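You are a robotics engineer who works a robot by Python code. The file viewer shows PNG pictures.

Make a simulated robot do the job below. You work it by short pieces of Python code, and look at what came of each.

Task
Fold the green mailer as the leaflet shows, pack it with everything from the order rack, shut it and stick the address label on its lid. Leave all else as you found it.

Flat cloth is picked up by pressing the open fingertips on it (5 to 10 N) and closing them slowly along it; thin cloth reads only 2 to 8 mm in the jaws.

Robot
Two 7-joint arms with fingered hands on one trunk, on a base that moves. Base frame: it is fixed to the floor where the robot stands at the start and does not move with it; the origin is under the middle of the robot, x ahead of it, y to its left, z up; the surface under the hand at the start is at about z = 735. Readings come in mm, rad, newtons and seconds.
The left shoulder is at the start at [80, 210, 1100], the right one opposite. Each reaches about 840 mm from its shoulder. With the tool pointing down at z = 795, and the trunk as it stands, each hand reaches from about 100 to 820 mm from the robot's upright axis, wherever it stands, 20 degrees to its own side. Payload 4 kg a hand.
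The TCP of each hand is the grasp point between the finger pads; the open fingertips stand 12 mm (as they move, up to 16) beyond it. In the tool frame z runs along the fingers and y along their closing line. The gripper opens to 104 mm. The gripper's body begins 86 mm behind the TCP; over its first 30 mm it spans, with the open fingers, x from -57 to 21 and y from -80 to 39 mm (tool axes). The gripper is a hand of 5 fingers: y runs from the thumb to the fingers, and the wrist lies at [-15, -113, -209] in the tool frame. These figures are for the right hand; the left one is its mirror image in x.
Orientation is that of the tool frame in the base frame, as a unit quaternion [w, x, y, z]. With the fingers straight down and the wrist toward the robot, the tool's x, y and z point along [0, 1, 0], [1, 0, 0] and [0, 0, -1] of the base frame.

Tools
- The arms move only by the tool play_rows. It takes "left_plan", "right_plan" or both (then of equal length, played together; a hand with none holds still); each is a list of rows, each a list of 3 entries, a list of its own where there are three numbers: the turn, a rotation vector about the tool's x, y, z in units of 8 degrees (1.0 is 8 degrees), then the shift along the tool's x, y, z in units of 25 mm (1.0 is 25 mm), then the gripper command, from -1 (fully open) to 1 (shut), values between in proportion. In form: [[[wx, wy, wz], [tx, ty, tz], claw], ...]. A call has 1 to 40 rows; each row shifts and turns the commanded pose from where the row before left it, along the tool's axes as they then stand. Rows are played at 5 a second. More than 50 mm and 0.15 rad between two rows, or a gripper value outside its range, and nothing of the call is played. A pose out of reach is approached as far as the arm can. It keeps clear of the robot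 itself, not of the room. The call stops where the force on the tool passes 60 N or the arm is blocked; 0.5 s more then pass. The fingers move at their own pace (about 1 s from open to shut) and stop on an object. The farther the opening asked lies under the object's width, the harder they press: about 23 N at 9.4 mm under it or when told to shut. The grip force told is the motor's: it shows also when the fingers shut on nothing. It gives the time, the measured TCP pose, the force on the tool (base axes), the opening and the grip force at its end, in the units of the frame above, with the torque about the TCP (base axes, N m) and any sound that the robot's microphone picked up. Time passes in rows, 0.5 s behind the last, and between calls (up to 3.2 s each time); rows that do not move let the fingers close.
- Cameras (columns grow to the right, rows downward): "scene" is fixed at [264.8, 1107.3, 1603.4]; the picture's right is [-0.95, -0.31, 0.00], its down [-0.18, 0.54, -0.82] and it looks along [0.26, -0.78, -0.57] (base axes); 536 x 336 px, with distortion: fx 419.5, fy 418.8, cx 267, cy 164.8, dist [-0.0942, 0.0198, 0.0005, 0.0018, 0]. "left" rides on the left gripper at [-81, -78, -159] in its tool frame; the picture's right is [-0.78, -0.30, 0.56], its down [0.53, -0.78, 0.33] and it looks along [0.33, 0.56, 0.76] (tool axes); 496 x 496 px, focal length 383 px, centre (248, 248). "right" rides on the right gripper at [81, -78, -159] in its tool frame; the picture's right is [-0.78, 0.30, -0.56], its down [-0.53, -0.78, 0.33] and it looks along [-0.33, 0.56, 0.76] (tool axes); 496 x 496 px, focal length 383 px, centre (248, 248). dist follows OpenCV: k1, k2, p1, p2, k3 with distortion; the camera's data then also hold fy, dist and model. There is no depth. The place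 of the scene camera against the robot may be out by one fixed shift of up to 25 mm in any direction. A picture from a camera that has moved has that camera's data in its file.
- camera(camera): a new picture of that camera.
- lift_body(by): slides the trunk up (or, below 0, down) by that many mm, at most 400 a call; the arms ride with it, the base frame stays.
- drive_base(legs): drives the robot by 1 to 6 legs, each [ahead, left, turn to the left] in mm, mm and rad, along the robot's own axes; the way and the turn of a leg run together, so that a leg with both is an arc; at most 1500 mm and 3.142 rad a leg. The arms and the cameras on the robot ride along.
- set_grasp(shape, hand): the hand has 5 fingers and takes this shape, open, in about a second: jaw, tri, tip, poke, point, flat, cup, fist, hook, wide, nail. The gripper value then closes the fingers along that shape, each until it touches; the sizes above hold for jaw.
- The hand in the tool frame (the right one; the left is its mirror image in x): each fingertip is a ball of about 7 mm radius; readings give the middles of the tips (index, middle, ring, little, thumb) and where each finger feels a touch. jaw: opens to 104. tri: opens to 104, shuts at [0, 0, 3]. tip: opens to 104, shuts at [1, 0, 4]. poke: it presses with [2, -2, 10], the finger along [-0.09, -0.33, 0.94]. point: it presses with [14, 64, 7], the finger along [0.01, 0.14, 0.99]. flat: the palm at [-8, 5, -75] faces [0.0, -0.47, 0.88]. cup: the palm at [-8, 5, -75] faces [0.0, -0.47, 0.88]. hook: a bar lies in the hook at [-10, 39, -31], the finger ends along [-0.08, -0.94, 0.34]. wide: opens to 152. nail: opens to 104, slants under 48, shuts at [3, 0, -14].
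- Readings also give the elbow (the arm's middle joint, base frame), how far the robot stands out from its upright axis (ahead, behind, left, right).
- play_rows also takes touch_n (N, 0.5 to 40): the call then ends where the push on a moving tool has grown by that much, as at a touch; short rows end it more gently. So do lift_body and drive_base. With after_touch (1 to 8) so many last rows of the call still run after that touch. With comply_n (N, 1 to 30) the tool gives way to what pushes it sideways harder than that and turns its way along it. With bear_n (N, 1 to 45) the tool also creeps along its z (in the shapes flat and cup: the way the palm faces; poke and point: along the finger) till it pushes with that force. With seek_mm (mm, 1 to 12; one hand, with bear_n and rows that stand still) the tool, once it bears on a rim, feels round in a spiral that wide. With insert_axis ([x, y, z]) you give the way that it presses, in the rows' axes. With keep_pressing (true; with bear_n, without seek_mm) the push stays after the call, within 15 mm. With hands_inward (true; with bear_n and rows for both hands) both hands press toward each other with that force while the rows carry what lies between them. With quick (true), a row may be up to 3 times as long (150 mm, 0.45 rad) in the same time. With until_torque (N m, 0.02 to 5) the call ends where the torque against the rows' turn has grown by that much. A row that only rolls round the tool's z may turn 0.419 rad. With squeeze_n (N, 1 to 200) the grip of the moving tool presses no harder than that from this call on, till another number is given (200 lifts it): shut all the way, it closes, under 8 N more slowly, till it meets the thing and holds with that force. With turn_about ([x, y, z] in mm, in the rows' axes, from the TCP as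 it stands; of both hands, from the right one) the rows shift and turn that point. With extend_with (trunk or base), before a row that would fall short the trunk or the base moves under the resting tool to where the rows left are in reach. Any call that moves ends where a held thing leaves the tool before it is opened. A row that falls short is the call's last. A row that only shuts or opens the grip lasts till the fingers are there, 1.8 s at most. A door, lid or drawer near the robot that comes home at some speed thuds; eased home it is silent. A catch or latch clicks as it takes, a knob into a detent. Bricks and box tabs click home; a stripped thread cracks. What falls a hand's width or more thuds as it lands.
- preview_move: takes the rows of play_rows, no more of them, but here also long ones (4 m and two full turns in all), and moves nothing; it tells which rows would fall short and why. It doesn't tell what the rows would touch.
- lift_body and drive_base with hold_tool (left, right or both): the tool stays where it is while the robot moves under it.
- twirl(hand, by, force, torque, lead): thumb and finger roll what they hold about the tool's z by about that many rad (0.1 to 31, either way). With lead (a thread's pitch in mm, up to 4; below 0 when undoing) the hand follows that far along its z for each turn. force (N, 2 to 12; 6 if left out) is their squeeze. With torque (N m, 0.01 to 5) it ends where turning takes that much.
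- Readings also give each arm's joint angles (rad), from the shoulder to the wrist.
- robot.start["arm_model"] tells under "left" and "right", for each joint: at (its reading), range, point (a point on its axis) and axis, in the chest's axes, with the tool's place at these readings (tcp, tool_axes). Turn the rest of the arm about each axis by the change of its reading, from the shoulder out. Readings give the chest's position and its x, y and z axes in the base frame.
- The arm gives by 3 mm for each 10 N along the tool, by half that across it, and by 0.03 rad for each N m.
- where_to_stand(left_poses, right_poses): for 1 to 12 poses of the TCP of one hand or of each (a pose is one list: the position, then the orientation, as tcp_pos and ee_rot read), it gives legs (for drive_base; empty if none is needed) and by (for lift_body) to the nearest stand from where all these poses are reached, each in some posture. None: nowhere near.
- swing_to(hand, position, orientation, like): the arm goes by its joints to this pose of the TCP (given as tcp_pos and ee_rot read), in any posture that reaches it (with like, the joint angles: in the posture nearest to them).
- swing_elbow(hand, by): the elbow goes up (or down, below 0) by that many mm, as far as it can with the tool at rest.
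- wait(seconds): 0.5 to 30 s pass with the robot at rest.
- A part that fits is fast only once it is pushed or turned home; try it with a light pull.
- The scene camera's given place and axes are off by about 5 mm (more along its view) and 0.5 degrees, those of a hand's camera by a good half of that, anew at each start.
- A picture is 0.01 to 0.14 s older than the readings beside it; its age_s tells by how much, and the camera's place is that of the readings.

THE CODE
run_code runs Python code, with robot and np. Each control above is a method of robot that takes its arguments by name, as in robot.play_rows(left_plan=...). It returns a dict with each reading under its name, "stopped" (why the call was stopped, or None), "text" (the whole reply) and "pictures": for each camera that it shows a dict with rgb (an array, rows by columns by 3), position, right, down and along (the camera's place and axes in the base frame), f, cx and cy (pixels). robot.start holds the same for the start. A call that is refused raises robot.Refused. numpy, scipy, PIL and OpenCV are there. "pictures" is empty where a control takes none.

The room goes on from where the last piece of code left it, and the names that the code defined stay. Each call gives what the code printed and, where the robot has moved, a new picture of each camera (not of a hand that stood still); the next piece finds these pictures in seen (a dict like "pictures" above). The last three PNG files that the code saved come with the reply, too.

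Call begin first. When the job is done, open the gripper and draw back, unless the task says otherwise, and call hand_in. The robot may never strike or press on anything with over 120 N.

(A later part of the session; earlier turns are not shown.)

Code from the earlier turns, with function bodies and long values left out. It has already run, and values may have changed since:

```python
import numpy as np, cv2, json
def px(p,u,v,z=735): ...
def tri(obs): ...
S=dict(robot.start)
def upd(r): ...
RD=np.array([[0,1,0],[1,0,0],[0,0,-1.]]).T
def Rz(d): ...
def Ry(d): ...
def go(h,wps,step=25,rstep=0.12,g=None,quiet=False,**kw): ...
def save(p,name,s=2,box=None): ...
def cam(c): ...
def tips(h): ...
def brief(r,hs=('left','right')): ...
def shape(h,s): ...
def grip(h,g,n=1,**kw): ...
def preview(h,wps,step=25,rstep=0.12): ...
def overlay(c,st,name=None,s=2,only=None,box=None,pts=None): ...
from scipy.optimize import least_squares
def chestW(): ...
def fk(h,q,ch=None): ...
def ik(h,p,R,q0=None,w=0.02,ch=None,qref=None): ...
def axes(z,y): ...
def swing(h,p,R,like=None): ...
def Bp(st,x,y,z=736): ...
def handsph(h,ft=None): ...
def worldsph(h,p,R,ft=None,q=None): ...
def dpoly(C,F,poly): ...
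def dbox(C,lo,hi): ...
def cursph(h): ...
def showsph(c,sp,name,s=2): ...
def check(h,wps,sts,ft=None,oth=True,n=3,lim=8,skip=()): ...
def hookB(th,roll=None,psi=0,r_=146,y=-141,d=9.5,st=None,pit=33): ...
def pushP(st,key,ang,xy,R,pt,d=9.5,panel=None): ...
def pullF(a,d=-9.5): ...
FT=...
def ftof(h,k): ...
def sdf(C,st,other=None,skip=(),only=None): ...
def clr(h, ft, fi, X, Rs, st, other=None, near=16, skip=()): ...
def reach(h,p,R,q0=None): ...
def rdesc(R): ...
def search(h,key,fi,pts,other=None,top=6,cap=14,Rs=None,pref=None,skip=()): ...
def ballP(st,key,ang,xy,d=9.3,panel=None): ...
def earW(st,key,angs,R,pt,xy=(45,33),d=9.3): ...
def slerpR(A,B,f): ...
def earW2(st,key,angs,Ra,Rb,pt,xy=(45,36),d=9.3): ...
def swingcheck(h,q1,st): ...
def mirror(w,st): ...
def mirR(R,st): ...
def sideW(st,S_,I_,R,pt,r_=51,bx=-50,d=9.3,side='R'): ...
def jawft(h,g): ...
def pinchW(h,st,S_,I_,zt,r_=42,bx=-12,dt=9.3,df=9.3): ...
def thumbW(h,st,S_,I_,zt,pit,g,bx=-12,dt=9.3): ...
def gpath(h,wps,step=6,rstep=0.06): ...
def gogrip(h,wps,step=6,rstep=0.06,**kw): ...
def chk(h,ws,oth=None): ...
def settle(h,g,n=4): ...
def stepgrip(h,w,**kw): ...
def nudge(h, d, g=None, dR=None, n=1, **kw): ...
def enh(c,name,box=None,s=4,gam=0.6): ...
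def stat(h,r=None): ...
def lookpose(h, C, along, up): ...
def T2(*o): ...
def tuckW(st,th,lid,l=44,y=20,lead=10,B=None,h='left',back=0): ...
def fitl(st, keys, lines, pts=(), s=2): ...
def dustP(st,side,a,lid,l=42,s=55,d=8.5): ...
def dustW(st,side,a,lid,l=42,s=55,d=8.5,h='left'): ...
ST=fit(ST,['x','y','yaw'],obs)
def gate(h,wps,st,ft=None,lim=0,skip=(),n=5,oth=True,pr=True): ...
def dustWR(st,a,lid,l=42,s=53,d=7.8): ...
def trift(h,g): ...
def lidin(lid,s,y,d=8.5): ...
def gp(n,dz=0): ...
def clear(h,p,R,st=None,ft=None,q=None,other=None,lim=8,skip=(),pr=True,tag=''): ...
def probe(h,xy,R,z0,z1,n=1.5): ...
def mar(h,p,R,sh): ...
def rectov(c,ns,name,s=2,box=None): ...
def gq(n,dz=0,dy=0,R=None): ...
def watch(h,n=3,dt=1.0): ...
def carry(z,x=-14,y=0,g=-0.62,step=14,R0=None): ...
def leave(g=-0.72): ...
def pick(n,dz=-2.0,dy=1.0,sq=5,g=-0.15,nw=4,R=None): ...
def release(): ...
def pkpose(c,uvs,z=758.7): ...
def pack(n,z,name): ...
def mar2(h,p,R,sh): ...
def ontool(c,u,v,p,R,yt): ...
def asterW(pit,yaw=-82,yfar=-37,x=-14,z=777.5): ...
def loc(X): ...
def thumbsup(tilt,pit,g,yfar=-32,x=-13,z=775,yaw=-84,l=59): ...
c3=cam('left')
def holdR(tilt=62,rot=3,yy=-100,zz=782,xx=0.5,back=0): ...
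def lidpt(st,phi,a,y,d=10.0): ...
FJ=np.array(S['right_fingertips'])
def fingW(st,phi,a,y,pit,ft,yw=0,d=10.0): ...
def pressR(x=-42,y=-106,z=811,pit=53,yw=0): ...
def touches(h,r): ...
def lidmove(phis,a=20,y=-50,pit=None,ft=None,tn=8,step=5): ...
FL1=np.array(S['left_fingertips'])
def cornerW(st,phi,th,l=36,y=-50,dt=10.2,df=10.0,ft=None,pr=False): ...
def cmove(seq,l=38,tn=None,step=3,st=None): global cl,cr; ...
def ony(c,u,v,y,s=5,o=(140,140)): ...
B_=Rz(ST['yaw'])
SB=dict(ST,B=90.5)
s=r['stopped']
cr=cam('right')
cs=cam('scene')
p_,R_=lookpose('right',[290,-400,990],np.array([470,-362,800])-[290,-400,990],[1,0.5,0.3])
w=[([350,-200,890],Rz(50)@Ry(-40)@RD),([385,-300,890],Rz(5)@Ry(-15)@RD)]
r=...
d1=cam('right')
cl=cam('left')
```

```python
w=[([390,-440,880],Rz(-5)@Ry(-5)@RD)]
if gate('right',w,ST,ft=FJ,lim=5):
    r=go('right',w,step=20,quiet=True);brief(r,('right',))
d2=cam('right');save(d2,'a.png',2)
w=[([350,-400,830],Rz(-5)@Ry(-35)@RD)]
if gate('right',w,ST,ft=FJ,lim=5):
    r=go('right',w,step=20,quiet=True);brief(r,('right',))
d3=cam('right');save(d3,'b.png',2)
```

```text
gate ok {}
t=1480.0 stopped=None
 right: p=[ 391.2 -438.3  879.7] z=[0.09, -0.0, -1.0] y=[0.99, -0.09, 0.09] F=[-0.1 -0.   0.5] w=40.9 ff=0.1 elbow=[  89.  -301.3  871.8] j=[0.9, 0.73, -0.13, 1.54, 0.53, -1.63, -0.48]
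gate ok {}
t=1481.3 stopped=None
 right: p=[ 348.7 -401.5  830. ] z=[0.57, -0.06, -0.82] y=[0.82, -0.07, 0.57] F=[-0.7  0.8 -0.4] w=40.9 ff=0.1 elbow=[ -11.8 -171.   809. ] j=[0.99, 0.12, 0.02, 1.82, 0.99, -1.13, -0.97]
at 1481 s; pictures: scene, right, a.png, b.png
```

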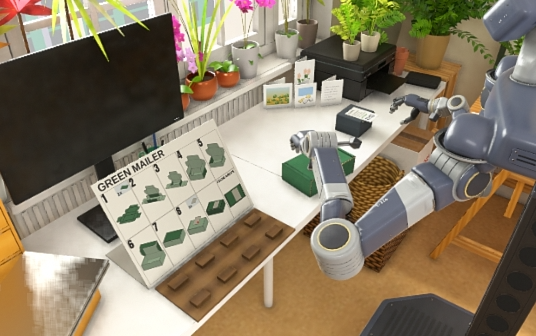

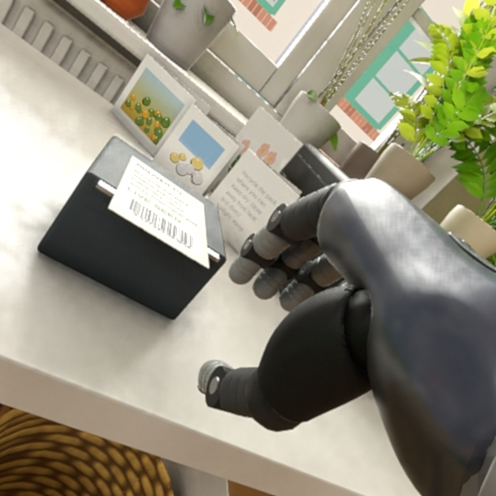

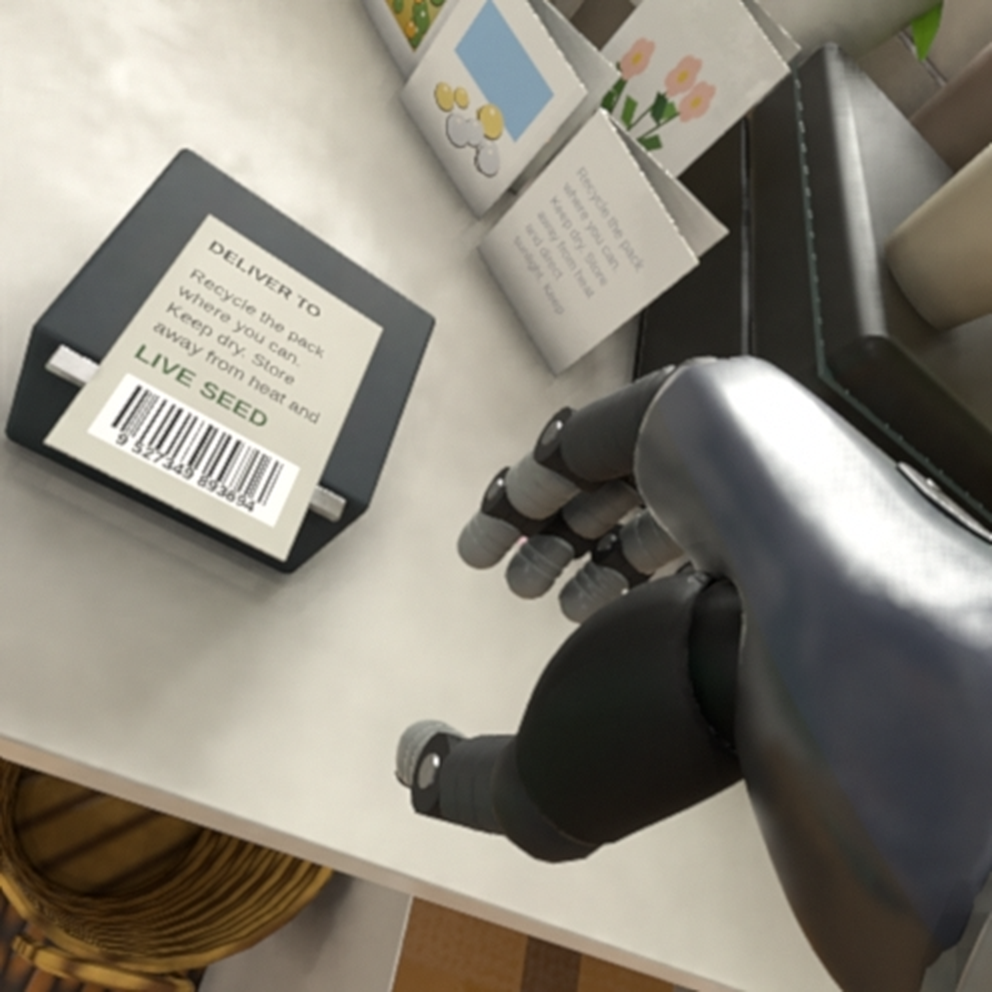

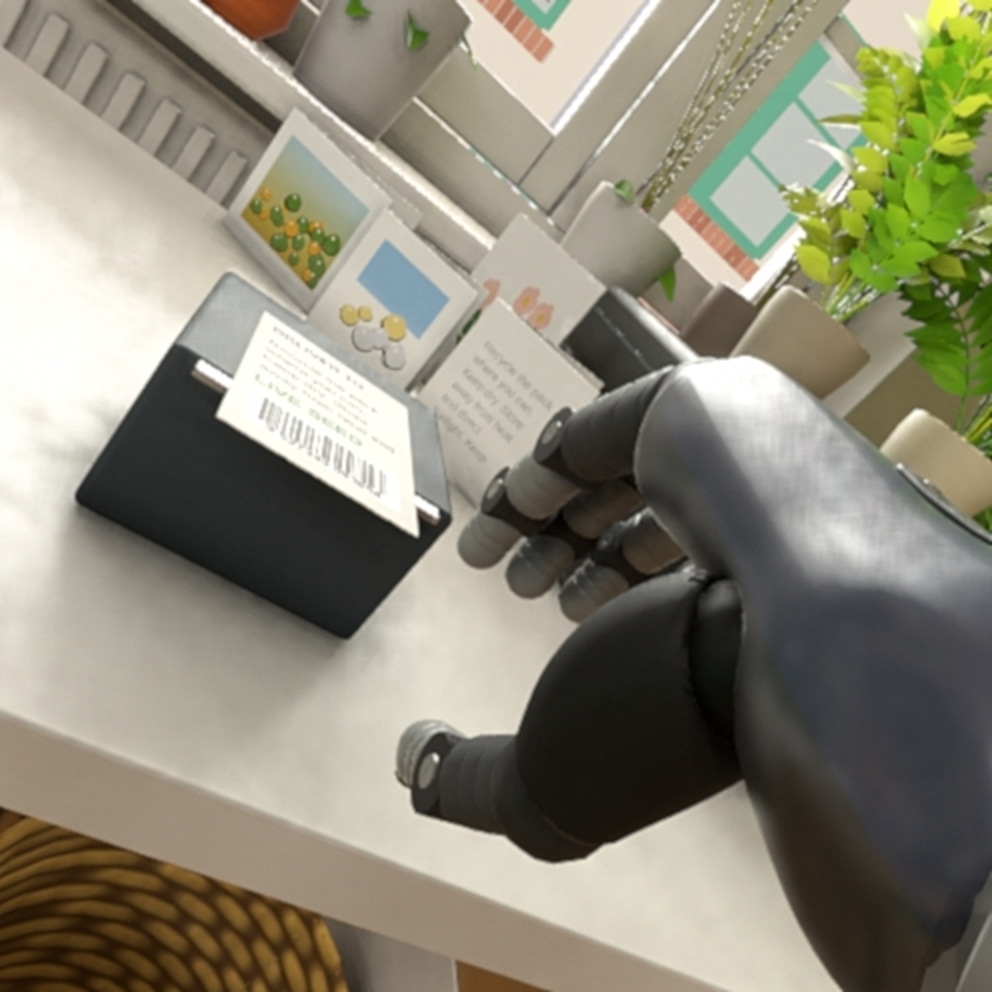

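```python
h2=lambda a:(a[0]/2-.5,a[1]/2-.5)
pts={'FL':[(d2,(44,443)),(d3,(217,418)),(d1,(424,690))],'FR':[(d2,(285,561)),(d3,(418,537))],'BL':[(d2,(210,214)),(d3,(266,312))],'BR':[(d2,(383,328)),(d3,(408,408))],
'dispFLtop':[(d2,(33,328)),(d3,(174,344)),(d1,(408,591))],'dispFRtop':[(d2,(369,503)),(d3,(451,519))],'dispFLbot':[(d2,(6,434)),(d3,(76,498)),(d1,(319,665))],'dispFRbot':[(d2,(286,574)),(d3,(347,638))],
'barL':[(d2,(47,364)),(d3,(194,370)),(d1,(417,622))],'barR':[(d2,(335,520)),(d3,(433,521))]}
LB={}
for n,o in pts.items():
    X,res=tri([(c,*h2(a)) for c,a in o]);LB[n]=X;print(n,np.round(X,1),np.round(res,1))
print(np.linalg.norm(LB['FL']-LB['FR']),np.linalg.norm(LB['BL']-LB['BR']),np.linalg.norm(LB['FL']-LB['BL']),np.linalg.norm(LB['FR']-LB['BR']))
save(d3,'a.png',7,(80,145,240,285));save(d2,'b.png',5,(0,65,225,295))
```

```text
FL [ 424.4 -325.5  808. ] [1.3 0.5 1.2]
FR [ 422.2 -401.3  809.6] [0.9 0.9]
BL [ 536.5 -327.1  809.9] [0.6 0.6]
BR [ 535.4 -402.2  810.4] [0.8 0.8]
dispFLtop [ 458.4 -304.8  807.3] [2.1 0.5 1.8]
dispFRtop [ 459.8 -422.5  806. ] [0.7 0.7]
dispFLbot [ 458.6 -305.   735.9] [1.5 0.5 1.1]
dispFRbot [ 454.1 -419.9  738.4] [0.8 0.8]
barL [ 449.4 -313.6  806.8] [1.7 0.4 1.4]
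barR [ 446.3 -412.2  807. ] [1.3 1.3]
75.8618220565212 75.10088503729847 112.18233319561506 113.14899540509687
at 1481 s; pictures: a.png, b.png
```

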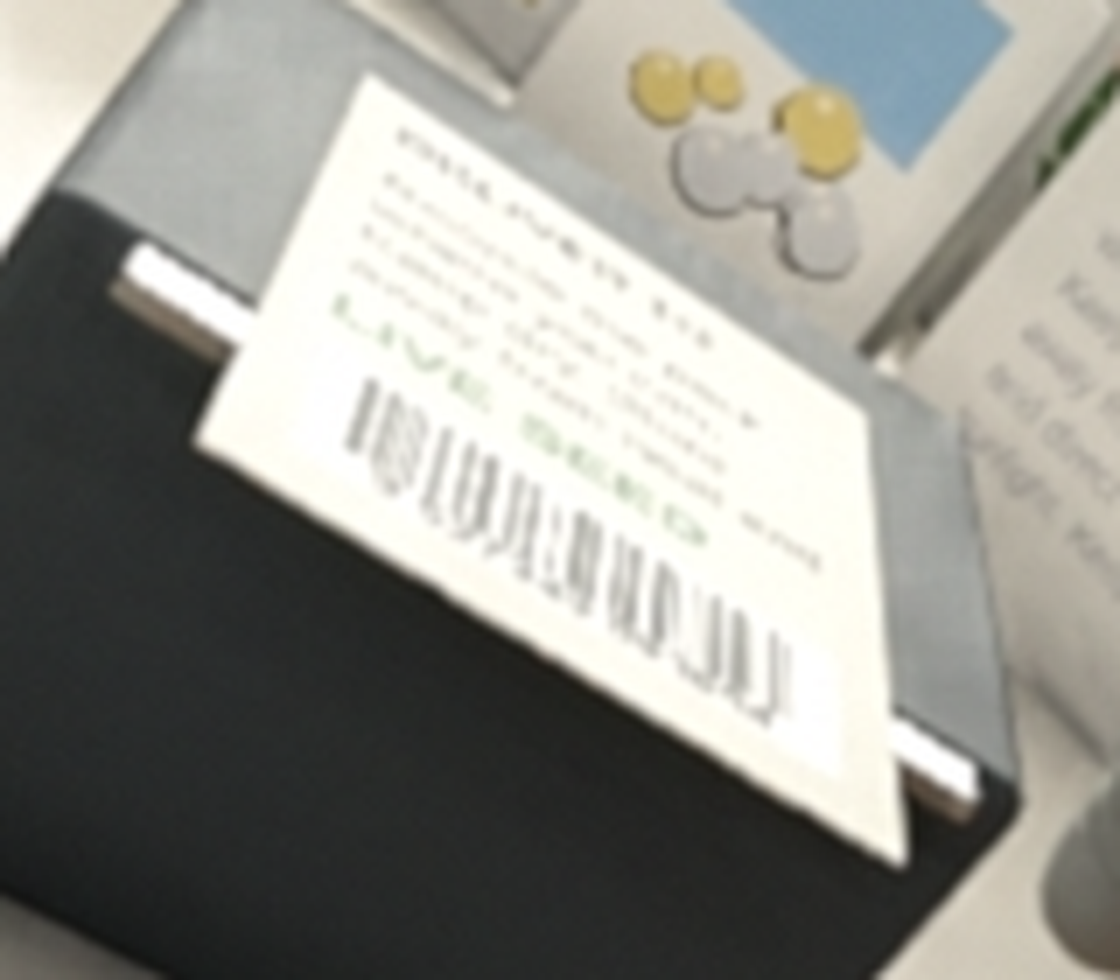

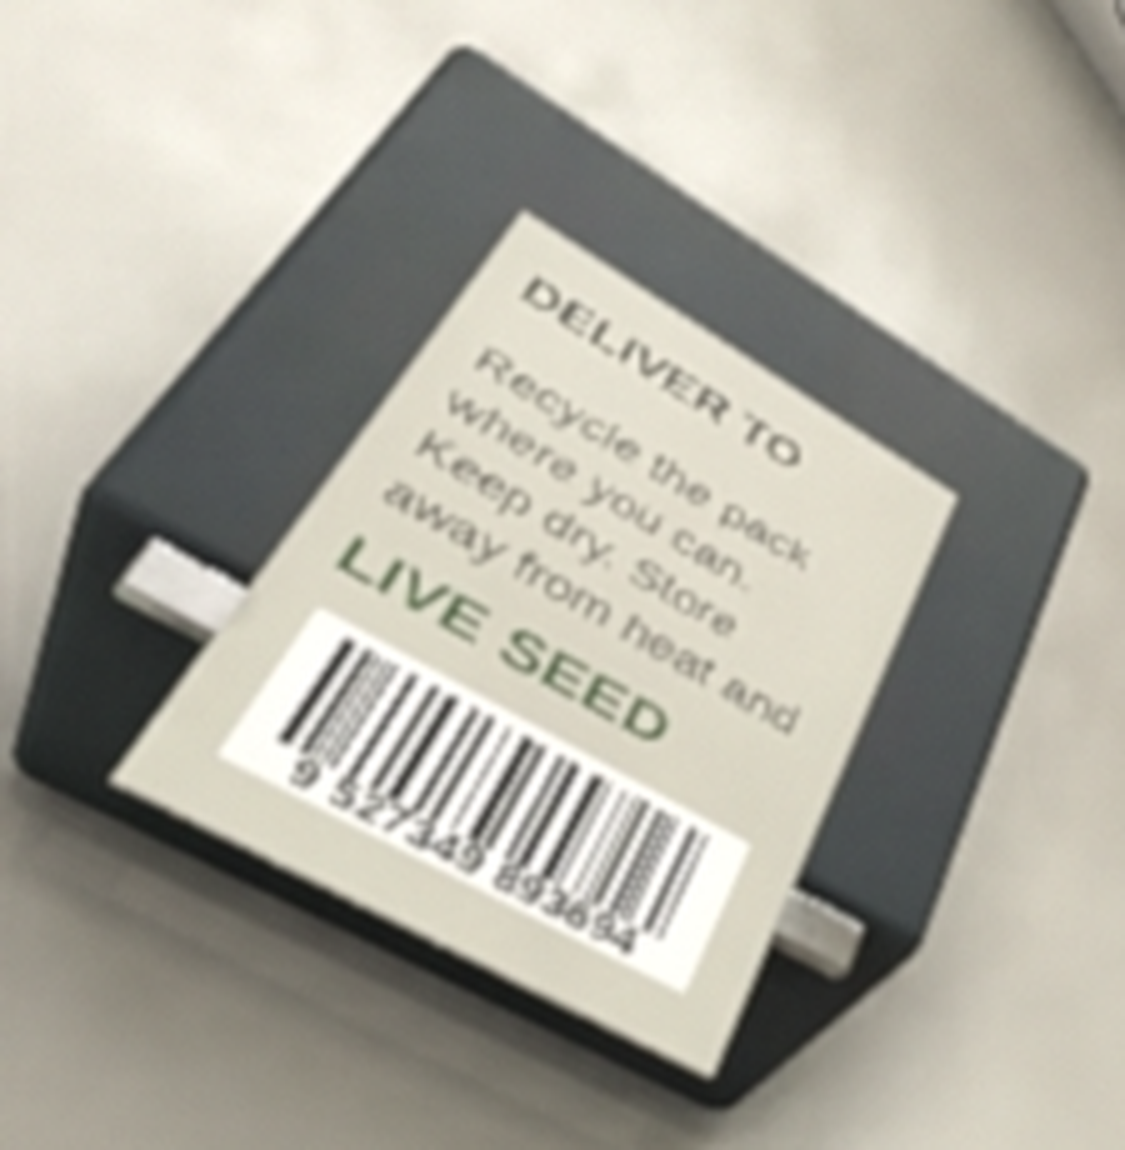

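```python
save(c3,'a.png',7,(115,20,255,165))
save(c3,'b.png',8,(0,110,150,260))
```

```text
at 1481 s; pictures: a.png, b.png
```

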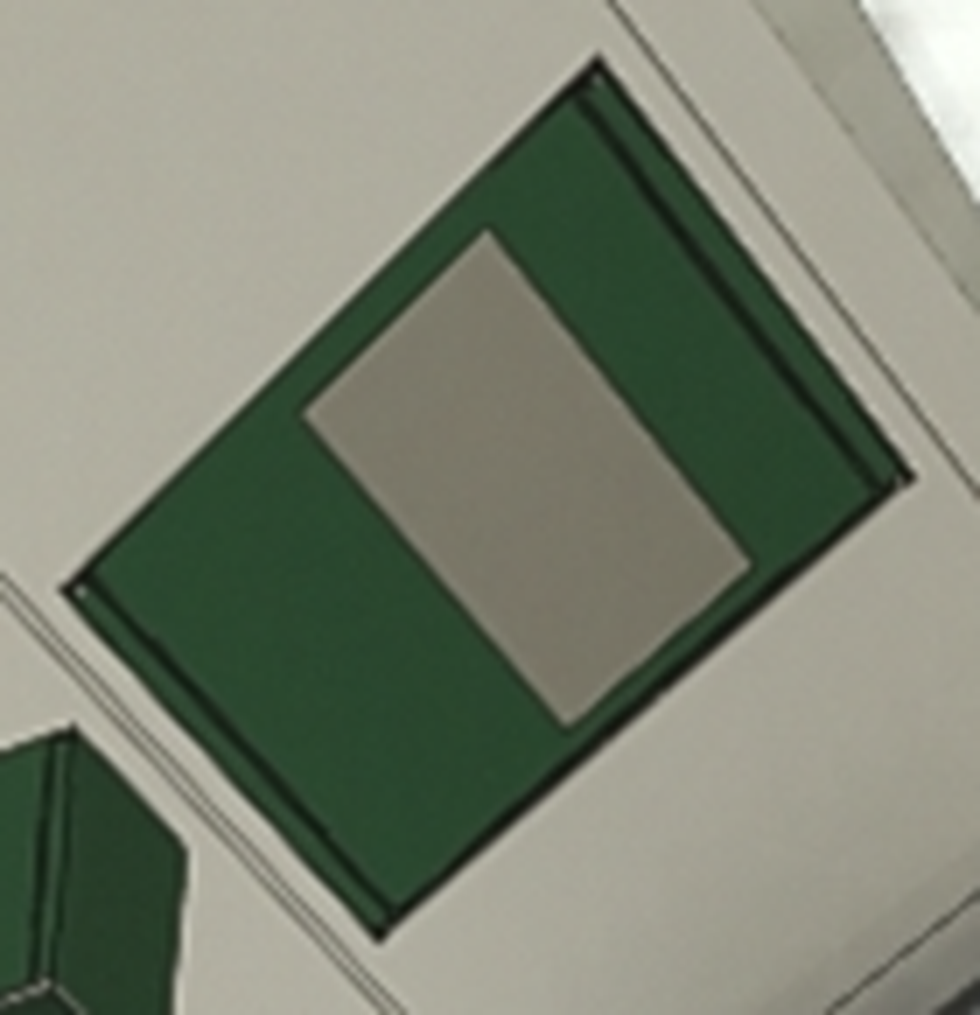

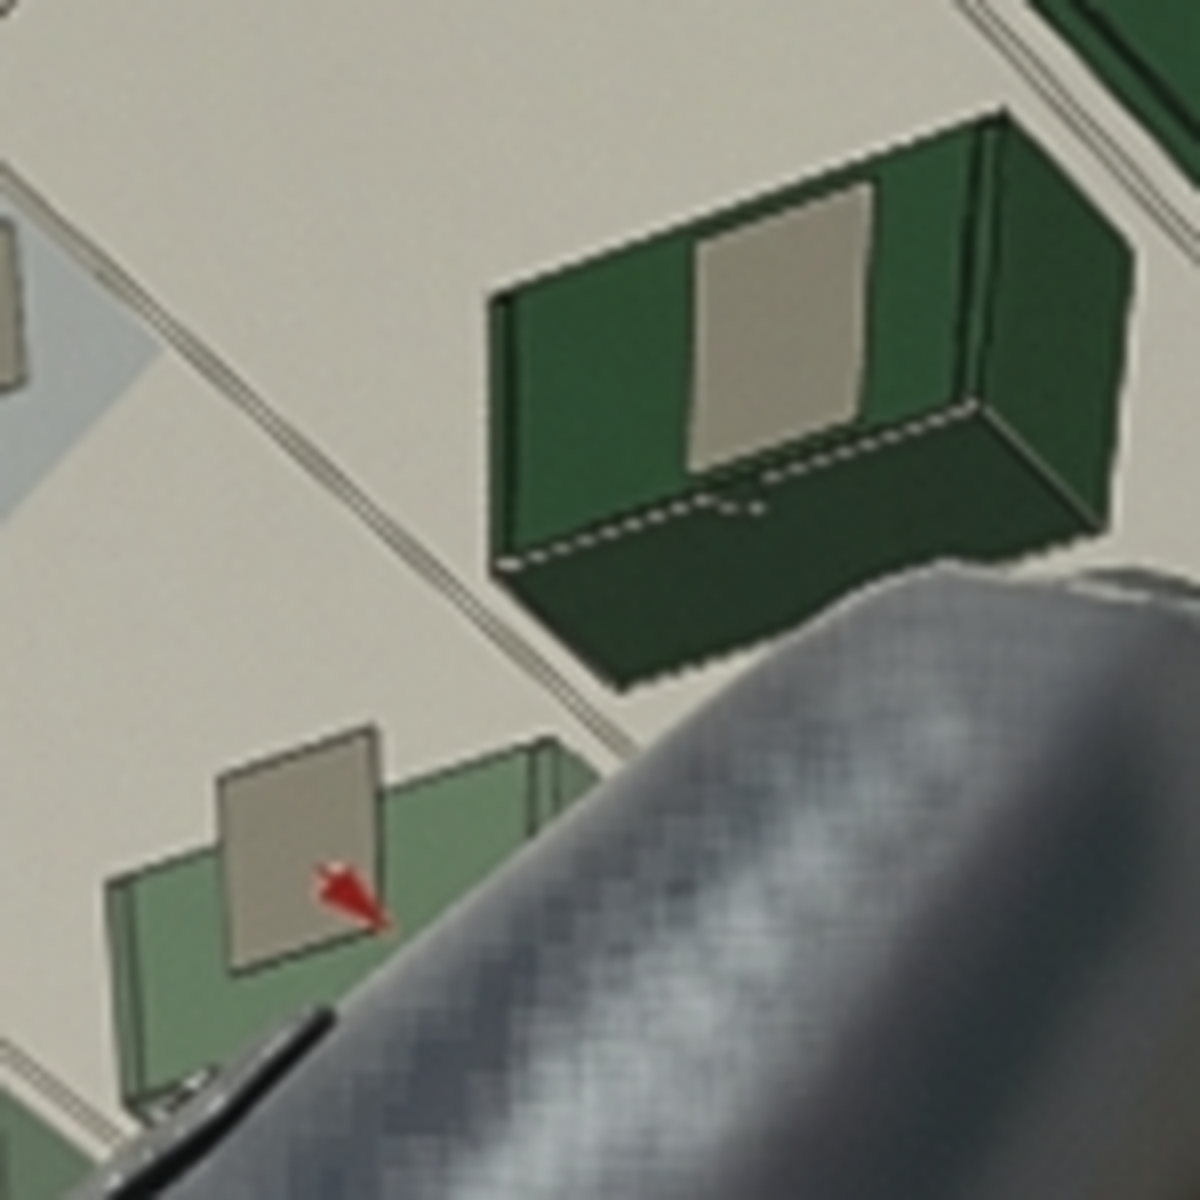

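```python
src=np.float32([(65,589),(598,60),(911,477),(379,938)]);dst=np.float32([(68.5,109),(68.5,-109),(-68.5,-109),(-68.5,109)])
H=cv2.getPerspectiveTransform(src,dst);L=cv2.perspectiveTransform(np.float32([[(299,412),(487,226),(754,565),(568,731)]]),H)[0];print(np.round(L,1),L.mean(0))
def flatR(yaw,tilt=0,roll=0): return Rz(yaw)@Ry(-(90-tilt))@RD@Rz(roll)
ftT=trift('right',0.6);print(np.round(FT['tri1'],1))
q=S['right_joint angles']
for nm,p_,R_ in [('pre',[395,-364,809],flatR(0)),('grasp',[430,-364,809],flatR(0)),('grasp10',[430,-364,809],flatR(0,10)),('up',[425,-364,850],flatR(0,10)),('mid',[400,-200,865],flatR(0,10)),('place',Bp(ST,-47,-19,834),flatR(ST['yaw'],17))]:
    k=ik('right',np.array(p_,float),R_,q,qref=np.array(q));s_=reach('right',np.array(p_,float),R_,None);q=k[0]
    print(nm,'err %.1f mar %.2f'%(k[1],k[4]),np.round(q,2),None if s_ is None else (round(s_[4],2),np.round(s_[0],2)),np.round(fk('right',q)[2][3]),end=' ');clear('right',np.array(p_,float),R_,ST,ftT,q,None,15)
print([ (j['range']) for j in robot.start['arm_model']['right']['joints']] if 'joints' in robot.start['arm_model']['right'] else robot.start['arm_model']['right'].keys())
```

```text
[[ 58.1  18.2]
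 [ 58.3 -57.7]
 [-58.1 -57.8]
 [-58.8  17.9]] [ -0.1 -19.8]
[[  9.    7.    3.8]
 [ -8.4   7.    3.8]
 [-24.7  -7.4 -55.4]
 [-35.9  -8.3 -62.1]
 [  0.   -8.    2.9]]
pre err 0.0 mar 0.51 [ 0.1  0.3  1.1  0.9  2.1 -1.5 -2.3] (np.float64(0.66), array([ 0.8,  0.2,  0.1,  0.9, -0.7,  1.4,  0.8])) [  54. -138.  817.]  clear
grasp err 0.0 mar 0.49 [ 0.1  0.4  1.2  0.8  2.  -1.5 -2.3] (np.float64(0.7), array([ 0.8,  0.2, -0.1,  0.8, -0.6,  1.3,  0.7])) [  89. -144.  829.]  disp/thumb3:14 label/thumb3:4 label/index3:9 label/middle3:9
grasp10 err 0.0 mar 0.69 [-0.1  0.3  1.3  1.1  1.9 -1.3 -2.1] (np.float64(0.9), array([ 0.7,  0.2,  0.1,  1.1, -0.8,  1.1,  0.9])) [  68. -126.  822.]  label/thumb3:4 label/middle3:8 label/index3:8
up err 0.0 mar 0.77 [-0.2  0.3  1.3  1.3  1.9 -1.2 -2. ] (np.float64(0.98), array([ 0.6,  0.1,  0.2,  1.3, -0.9,  1. ,  1. ])) [  59. -117.  821.]  label/thumb2:10 label/thumb3:11
mid err 0.0 mar 0.58 [ 1.2 -0.3 -0.6  1.6  2.3 -0.9 -2.4] (np.float64(0.9), array([ 0.2, -0.2,  0.1,  1.6, -0.4,  0.7,  0.4])) [-76. -54. 829.]  clear
place err 0.1 mar 0.00 [ 1.6 -1.1 -0.7  1.5  1.9 -1.2 -3. ] (np.float64(0.67), array([ 0.8,  0.3, -1.9,  1.5, -1.7, -1.3,  1.9])) [-20. 128. 998.]  F/thumb2:-2 F/thumb3:-1 lid/thumb2:-1 lid/thumb3:0 tuck/thumb2:-1 tuck/thumb3:0
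dict_keys(['at', 'range', 'point', 'axis', 'slides', 'tcp', 'tool_axes'])
at 1481 s; pictures: none, as the robot has not moved
```

```python
c0,C0=chestW();print(c0)
def labR(gy,yawL=0,tilt=0): # hand yawed gy against the label's axis; label yaw and tilt (far end down)
    return Rz(yawL)@Ry(tilt)@flatR(gy)
for dz in (0,-100,-180):
  for gy in (0,20):
    for dy in (0,130):
      o=[];q=[0.1,0.3,1.1,0.9,2.1,-1.5,-2.3]
      for nm,p_,R_,d in [('grasp',[430,-364,809],labR(gy),0),('place',Bp(ST,-47,-19,834),labR(gy,ST['yaw'],17),dy)]:
        ch=(c0+[0,d,dz],C0);k=ik('right',np.array(p_,float),R_,q,ch=ch);q=k[0];o.append('%s e%.0f m%.2f %s el%s'%(nm,k[1],k[4],np.round(q,1).tolist(),np.round(k[3][3]-ch[0]).tolist()))
      print('A',dz,gy,dy,' | '.join(o))
      o=[];q=[0.8,0.2,-0.1,0.8,-0.6,1.3,0.7]
      for nm,p_,R_,d in [('grasp',[430,-364,809],labR(gy),0),('place',Bp(ST,-47,-19,834),labR(gy,ST['yaw'],17),dy)]:
        ch=(c0+[0,d,dz],C0);k=ik('right',np.array(p_,float),R_,q,ch=ch);q=k[0];o.append('%s e%.0f m%.2f %s el%s'%(nm,k[1],k[4],np.round(q,1).tolist(),np.round(k[3][3]-ch[0]).tolist()))
      print('B',dz,gy,dy,' | '.join(o))
```

```text
[ -99.2   56.4 1107.7]
A 0 0 0 grasp e0 m0.49 [0.1, 0.4, 1.2, 0.9, 1.9, -1.5, -2.3] el[191.0, -200.0, -278.0] | place e0 m0.00 [1.6, -1.1, -0.7, 1.5, 1.9, -1.2, -3.0] el[79.0, 71.0, -110.0]
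B 0 0 0 grasp e0 m0.70 [0.8, 0.3, -0.1, 0.9, -0.6, 1.3, 0.7] el[114.0, -250.0, -295.0] | place e0 m1.00 [0.2, -0.1, -0.9, 1.5, 1.0, 1.0, -1.1] el[38.0, -216.0, -298.0]
A 0 0 130 grasp e0 m0.49 [0.1, 0.4, 1.2, 0.9, 1.9, -1.5, -2.3] el[191.0, -200.0, -278.0] | place e0 m0.29 [1.4, -0.7, -0.8, 1.6, 2.1, -0.8, -2.7] el[37.0, 0.0, -212.0]
B 0 0 130 grasp e0 m0.70 [0.8, 0.3, -0.1, 0.9, -0.6, 1.3, 0.7] el[114.0, -250.0, -295.0] | place e0 m0.88 [-0.1, -0.3, -0.1, 1.6, 0.6, 0.7, -0.7] el[-22.0, -219.0, -283.0]
A 0 20 0 grasp e0 m0.28 [0.7, 0.5, 0.5, 0.5, 1.9, -1.7, -2.2] el[193.0, -287.0, -266.0] | place e0 m0.41 [1.3, -0.7, -0.9, 1.6, 2.1, -0.9, -2.6] el[7.0, -10.0, -214.0]
B 0 20 0 grasp e0 m0.43 [1.1, 0.6, -0.7, 0.5, -0.4, 1.6, 0.8] el[135.0, -342.0, -263.0] | place e0 m0.96 [-0.3, -0.2, -0.2, 1.6, 0.6, 0.7, -0.5] el[6.0, -233.0, -290.0]
A 0 20 130 grasp e0 m0.28 [0.7, 0.5, 0.5, 0.5, 1.9, -1.7, -2.2] el[193.0, -287.0, -266.0] | place e0 m0.64 [1.2, -0.4, -0.7, 1.6, 2.1, -0.9, -2.2] el[18.0, -80.0, -265.0]
B 0 20 130 grasp e0 m0.43 [1.1, 0.6, -0.7, 0.5, -0.4, 1.6, 0.8] el[135.0, -342.0, -263.0] | place e0 m0.87 [0.1, -0.3, 0.0, 1.6, -0.3, 0.6, 0.4] el[-24.0, -202.0, -282.0]
A -100 0 0 grasp e0 m0.70 [-0.2, 0.4, 1.4, 1.3, 1.9, -1.3, -2.0] el[186.0, -168.0, -277.0] | place e0 m0.78 [-0.1, -0.0, -0.7, 1.8, 1.3, 0.9, -1.6] el[57.0, -223.0, -299.0]
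B -100 0 0 grasp e0 m0.96 [0.6, 0.2, 0.1, 1.3, -0.7, 1.0, 0.9] el[105.0, -226.0, -298.0] | place e0 m0.78 [-0.1, -0.0, -0.7, 1.8, 1.3, 0.9, -1.6] el[57.0, -223.0, -299.0]
A -100 0 130 grasp e0 m0.70 [-0.2, 0.4, 1.4, 1.3, 1.9, -1.3, -2.0] el[186.0, -168.0, -277.0] | place e0 m0.59 [0.2, -0.3, -0.4, 2.0, 0.9, 0.4, -1.1] el[-22.0, -196.0, -283.0]
B -100 0 130 grasp e0 m0.96 [0.6, 0.2, 0.1, 1.3, -0.7, 1.0, 0.9] el[105.0, -226.0, -298.0] | place e0 m0.59 [0.2, -0.3, -0.4, 2.0, 0.9, 0.4, -1.1] el[-22.0, -196.0, -283.0]
A -100 20 0 grasp e0 m0.49 [0.5, 0.4, 0.6, 1.0, 2.0, -1.5, -1.8] el[184.0, -250.0, -278.0] | place e0 m0.43 [1.2, -0.7, -1.0, 1.9, 2.0, -0.5, -2.4] el[-20.0, -25.0, -218.0]
B -100 20 0 grasp e0 m0.66 [1.0, 0.4, -0.2, 1.0, -0.8, 1.3, 1.2] el[129.0, -291.0, -284.0] | place e0 m0.67 [0.0, -0.2, -0.5, 1.9, 0.9, 0.4, -0.9] el[3.0, -217.0, -291.0]
A -100 20 130 grasp e0 m0.49 [0.5, 0.4, 0.6, 1.0, 2.0, -1.5, -1.8] el[184.0, -250.0, -278.0] | place e0 m0.60 [1.0, -0.4, -0.7, 2.0, 1.9, -0.6, -1.9] el[1.0, -106.0, -272.0]
B -100 20 130 grasp e0 m0.66 [1.0, 0.4, -0.2, 1.0, -0.8, 1.3, 1.2] el[129.0, -291.0, -284.0] | place e0 m0.60 [-0.0, -0.3, 0.1, 2.0, -0.5, 0.3, 0.7] el[-23.0, -207.0, -283.0]
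A -180 0 0 grasp e0 m0.86 [-0.2, 0.4, 1.3, 1.5, 1.8, -1.2, -1.8] el[193.0, -166.0, -274.0] | place e0 m0.60 [-0.6, 0.1, -0.1, 2.0, 1.5, 0.9, -1.9] el[88.0, -205.0, -300.0]
B -180 0 0 grasp e0 m1.04 [0.6, 0.2, 0.2, 1.5, -0.9, 0.9, 1.2] el[112.0, -228.0, -298.0] | place e0 m0.60 [-0.2, 0.1, -0.6, 2.0, -1.6, -0.9, 1.2] el[98.0, -215.0, -299.0]
A -180 0 130 grasp e0 m0.86 [-0.2, 0.4, 1.3, 1.5, 1.8, -1.2, -1.8] el[193.0, -166.0, -274.0] | place e0 m0.39 [-0.5, -0.1, 0.2, 2.2, 1.7, 0.5, -1.9] el[23.0, -234.0, -294.0]
B -180 0 130 grasp e0 m1.04 [0.6, 0.2, 0.2, 1.5, -0.9, 0.9, 1.2] el[112.0, -228.0, -298.0] | place e0 m0.39 [-0.2, -0.1, -0.0, 2.2, -1.4, -0.4, 1.2] el[20.0, -223.0, -294.0]
A -180 20 0 grasp e0 m0.62 [0.4, 0.5, 0.7, 1.3, 1.9, -1.4, -1.6] el[194.0, -245.0, -274.0] | place e0 m0.48 [-0.4, -0.1, -0.1, 2.1, 1.7, 0.4, -1.8] el[46.0, -225.0, -298.0]
B -180 20 0 grasp e0 m0.81 [0.9, 0.4, -0.1, 1.3, -0.9, 1.2, 1.4] el[137.0, -288.0, -283.0] | place e0 m0.48 [-0.2, -0.1, -0.3, 2.1, -1.4, -0.4, 1.3] el[44.0, -222.0, -298.0]
A -180 20 130 grasp e0 m0.62 [0.4, 0.5, 0.7, 1.3, 1.9, -1.4, -1.6] el[194.0, -245.0, -274.0] | place e0 m0.39 [-0.5, -0.2, 0.5, 2.2, 0.9, -0.1, -0.7] el[9.0, -233.0, -291.0]
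B -180 20 130 grasp e0 m0.81 [0.9, 0.4, -0.1, 1.3, -0.9, 1.2, 1.4] el[137.0, -288.0, -283.0] | place e0 m0.39 [0.8, -0.2, -0.7, 2.2, -1.8, 0.3, 2.0] el[17.0, -160.0, -290.0]
at 1481 s; pictures: none, as the robot has not moved
```

```python
import linecache
hits=[(k,l.strip()) for k in list(linecache.cache) if str(k).startswith('code') for l in linecache.getlines(k) if 'swing_to' in l];print(hits[:4])
w=[([310,-350,920],Rz(-15)@Ry(-55)@RD)]
if gate('right',w,ST,ft=FJ,lim=5):
    r=go('right',w,step=20,quiet=True);brief(r,('right',))
qa=np.array(S['right_joint angles']);pT=np.array([340,-364,900.]);RT=flatR(0)
k=ik('right',pT,RT,[0.8,0.2,-0.1,1.3,-0.6,1.0,0.7]);qb=k[0];print(np.round(qb,2),k[1],k[4])
for f in np.linspace(0,1,7):
    qq=qa+(qb-qa)*f;a,Bq,_=fk('right',qq);print(np.round(a),end=' ');clear('right',a,Bq,ST,FJ,qq,None,60)
```

```text
[('code43', 'r=upd(robot.swing_to(**a));brief(r,(h,));return r'), ('code238', "hits=[(k,l.strip()) for k in list(linecache.cache) if str(k).startswith('code') for l in linecache.getlines(k) if 'swing_to' in l];print(hits[:4])")]
gate ok {}
t=1483.1 stopped=None
 right: p=[ 310.3 -349.   918.1] z=[0.79, -0.21, -0.58] y=[0.56, -0.15, 0.82] F=[-0.2 -0.2  0.4] w=40.9 ff=0.1 elbow=[-76.3 -74.4 823.8] j=[0.97, -0.26, 0.01, 2.18, 1.24, -0.78, -1.09]
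[ 0.1 -0.   0.8  1.4 -0.8  1.2  1.1] 0.0018687226710331687 0.8205123664120437
[ 309. -349.  919.]  clear
[ 285. -444.  881.]  clear
[ 256. -512.  882.]  clear
[ 246. -540.  911.]  clear
[ 266. -519.  940.]  clear
[ 306. -457.  940.]  clear
[ 340. -364.  900.]  clear
at 1483 s; pictures: scene, right
```

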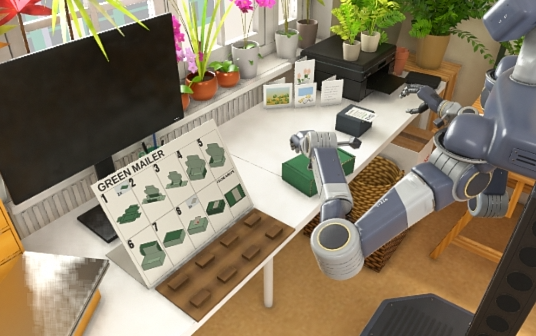

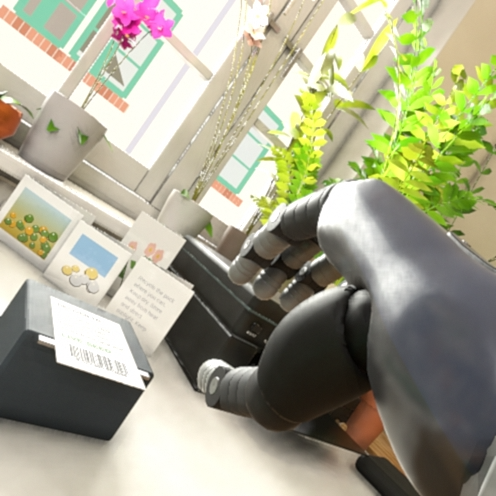

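```python
cs=cam('scene');save(cs,'a.png',4,(330,0,536,290))
print(px(cs,433,257,0))
```

```text
[ 111.  -665.2    0. ]
at 1483 s; pictures: a.png
```

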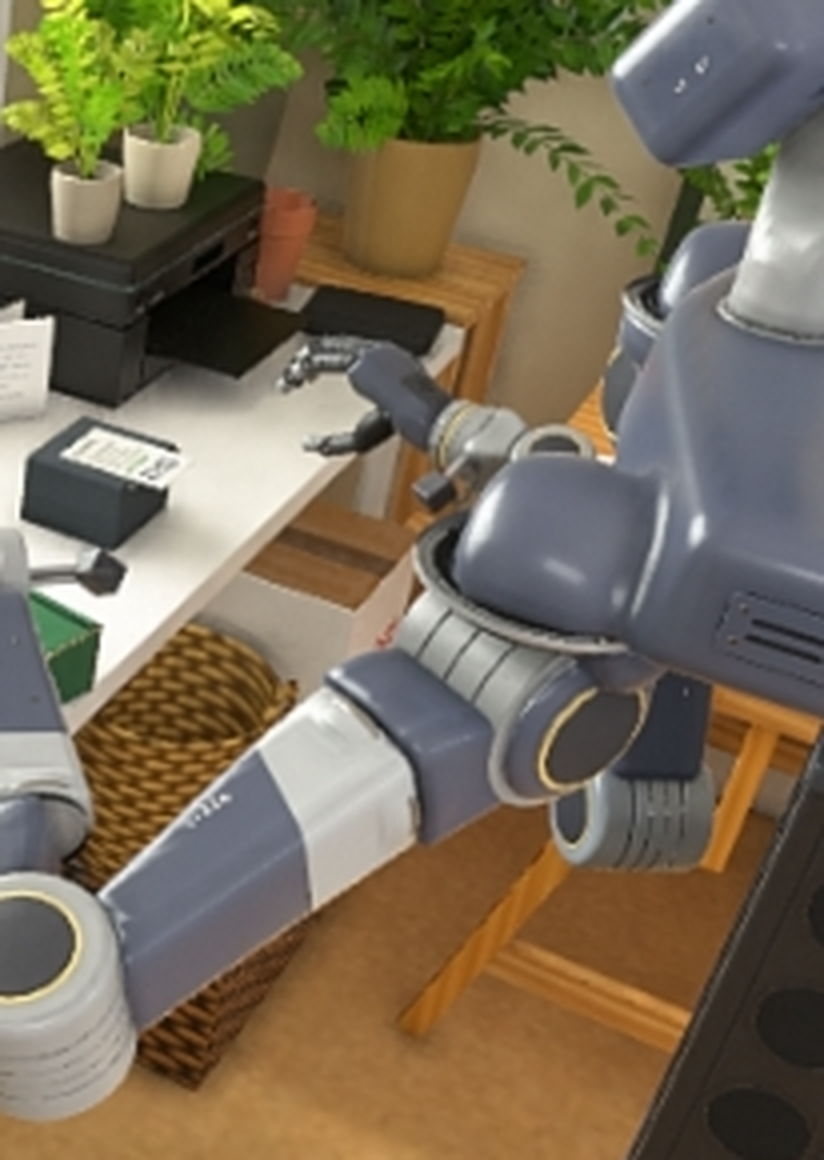

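```python
def f(v):
    qq=np.r_[v,0.2,0.05,0.0];a,Bq,_=fk('right',qq);return np.r_[(a-[315,-400,900])/5,(v-(qa[:4]+qb[:4])/2)*1.0]
sol=least_squares(f,(qa[:4]+qb[:4])/2);qm=np.r_[sol.x,0.2,0.05,0.0];pm,Rm,ptsm=fk('right',qm);print(np.round(qm,2),np.round(pm),rdesc(Rm),np.round(ptsm[3]))
qb=ik('right',pT,RT,[0.7,0.1,0.0,1.3,-0.5,1.1,0.6],qref=np.array([0.7,0.1,0.0,1.3,-0.5,1.1,0.6]),w=0.005)[0];print(np.round(qb,2))
for A_,B2 in((qa,qm),(qm,qb)):
  for f_ in np.linspace(0,1,5):
    qq=A_+(B2-A_)*f_;a,Bq,_=fk('right',qq);print(np.round(a),end=' ');clear('right',a,Bq,ST,FJ,qq,None,60)
r=swing('right',pm,Rm,qm)
if not r['stopped']:r=swing('right',pT,RT,qb)
```

```text
[ 0.4 -0.3  0.2  2.   0.2  0.1  0. ] [ 315. -400.  900.] z=[0.76, -0.47, -0.44] y=[0.3, -0.34, 0.89] [-127. -102.  831.]
[ 0.8 -0.   0.2  1.4 -0.8  1.2  1.1]
[ 309. -349.  919.]  clear
[ 307. -379.  887.]  clear
[ 303. -401.  875.]  clear
[ 305. -411.  881.]  clear
[ 315. -400.  900.]  clear
[ 315. -400.  900.]  clear
[ 313. -429.  923.]  clear
[ 319. -426.  937.]  clear
[ 331. -401.  930.]  clear
[ 340. -364.  900.]  clear
t=1485.0 stopped=None
 right: p=[ 315.8 -398.6  900. ] z=[0.76, -0.47, -0.44] y=[0.3, -0.34, 0.89] F=[-0.7  0.5 -0.1] w=40.9 ff=0.0 elbow=[-125.4 -101.3  830.2] j=[0.44, -0.34, 0.21, 2.03, 0.18, 0.05, 0.01]
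Traceback (most recent call last):
  File "code240", line 9, in <module>
    if not r['stopped']:r=swing('right',pT,RT,qb)
                          ~~~~~^^^^^^^^^^^^^^^^^^
  File "code43", line 5, in swing
    r=upd(robot.swing_to(**a));brief(r,(h,));return r
          ~~~~~~~~~~~~~~^^^^^
Refused: it found no way there; nothing moved
at 1485 s; pictures: scene, right
```

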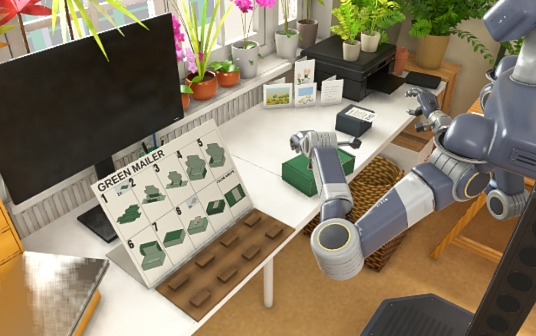

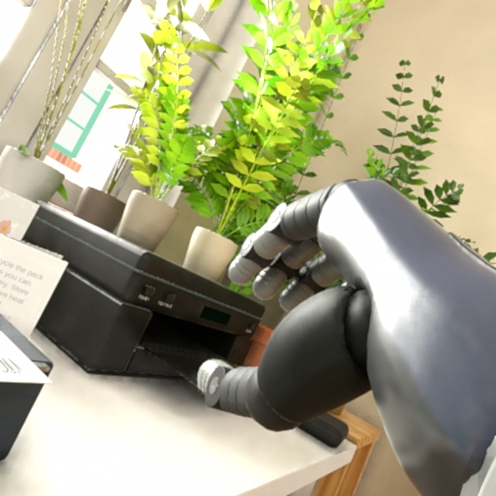

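```python
w=[([325,-390,900],flatR(-25,10)),([335,-375,900],flatR(-15,0)),([340,-364,900],flatR(0)),([395,-364,809],flatR(0)),([430,-364,809],flatR(0))]
preview('right',w)
```

```text
every row is in reach
at 1485 s; pictures: scene
```

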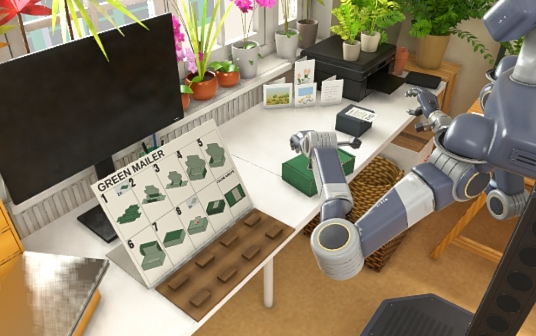

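```python
r=go('right',w[:3],step=15,rstep=0.08)
shape('right','tri');r=grip('right',0.55,3);FR5=np.array(S['right_fingertips']);print(np.round(FR5,1),S['right_width'])
w2=[([395,-364,809],flatR(0)),([430,-364,809],flatR(0)),([400,-364,870],flatR(0)),([390,-200,880],flatR(-5)),(Bp(ST,-47,-19,870),labR(0,ST['yaw'],17)),(Bp(ST,-47,-19,832),labR(0,ST['yaw'],17)),(Bp(ST,-110,-19,840),labR(0,ST['yaw'],17))]
preview('right',w2);check('right',w2,ST,ft=FR5,lim=12)
```

```text
t=1488.1 stopped=None
 right: p=[ 340.1 -365.5  898.9] z=[1.0, 0.0, 0.0] y=[-0.0, -0.0, 1.0] F=[ 0.   0.  -0.6] w=40.9 ff=0.0 elbow=[-100.9 -187.1  820.4] j=[-0.65, -0.26, 1.32, 1.45, -0.39, 1.07, 0.83]
[[  8.   18.3   3.5]
 [ -9.3  18.5   3.6]
 [-23.9  -6.9 -54.9]
 [-36.5  -8.1 -62.3]
 [  0.3 -19.2   3. ]] 23.8
every row is in reach
0 [ 395. -364.  809.] err 0 mar 0.42 clear
1 [ 430. -364.  809.] err 0 mar 0.19 label/thumb3:5 label/index3:10 label/middle3:10
2 [ 400. -364.  870.] err 0 mar 0.58 label/thumb3:-7 label/thumb2:5
3 [ 390. -200.  880.] err 0 mar 0.88 clear
4 [401.8  -1.1 870. ] err 0 mar 0.98 clear
5 [401.8  -1.1 832. ] err 0 mar 0.95 F/thumb2:-5 F/thumb3:-4 lid/thumb2:-3 lid/thumb3:-2 tuck/thumb2:-3 tuck/thumb3:-2
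6 [340.1  11.6 840. ] err 0 mar 0.89 F/thumb3:6 lid/thumb3:8 tuck/thumb3:8
at 1491 s; pictures: scene, right
```

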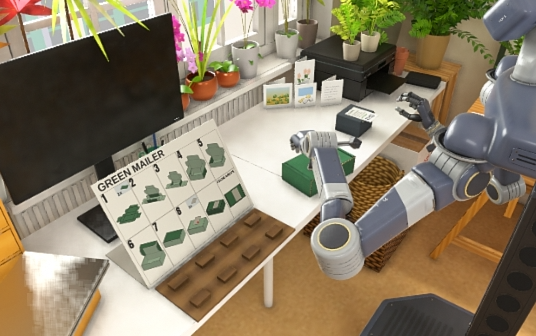

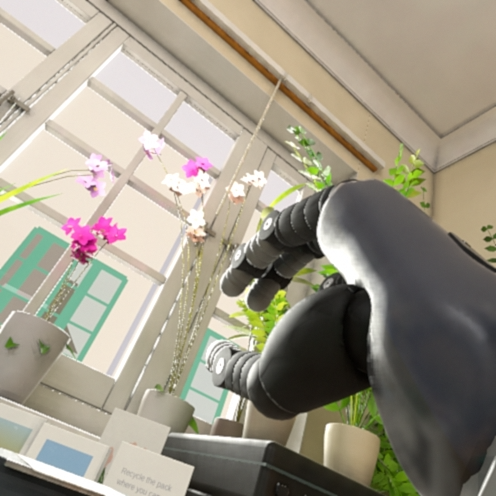

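```python
wl=[([410,-60,905],Rz(-70)@Ry(-30)@RD)]
check('left',wl,ST,ft=FL1,lim=20)
if gate('left',wl,ST,ft=FL1,lim=10):r=go('left',wl,step=20,quiet=True);stat('left',r)
w=[([370,-364,840],flatR(-0.7)),([402,-364,808.8],flatR(-0.7))]
if gate('right',w,ST,ft=FR5,lim=3):r=go('right',w,step=12,touch_n=3)
print(np.round(tips('right')[[0,1,4]],1))
cr=cam('right');cl=cam('left');LC=np.array([LB[k_] for k_ in('FL','FR','BR','BL')]);overlay(cr,None,s=2,pts=LC).save('b.png');overlay(cl,None,s=2,pts=LC).save('a.png')
```

```text
0 [410. -60. 905.] err 0 mar 1.04 clear
gate ok {}
left p [410.1 -61.2 906.3] w 47.8 ff 0.1 F [ 0.8 -0.6  0.1] []
gate ok {}
t=1499.0 stopped=None
 right: p=[ 399.6 -363.9  809.3] z=[1.0, -0.01, -0.0] y=[0.0, -0.0, 1.0] F=[ 0.6 -0.7  0.2] w=23.8 ff=0.1 elbow=[ -46.4 -243.2  824.4] j=[-1.5, -0.32, 1.85, 0.95, -0.08, 1.25, 0.49]
[[ 403.2 -356.   827.6]
 [ 403.2 -373.3  827.8]
 [ 402.6 -363.6  790.1]]
at 1499 s; pictures: scene, right, left, b.png, a.png
```

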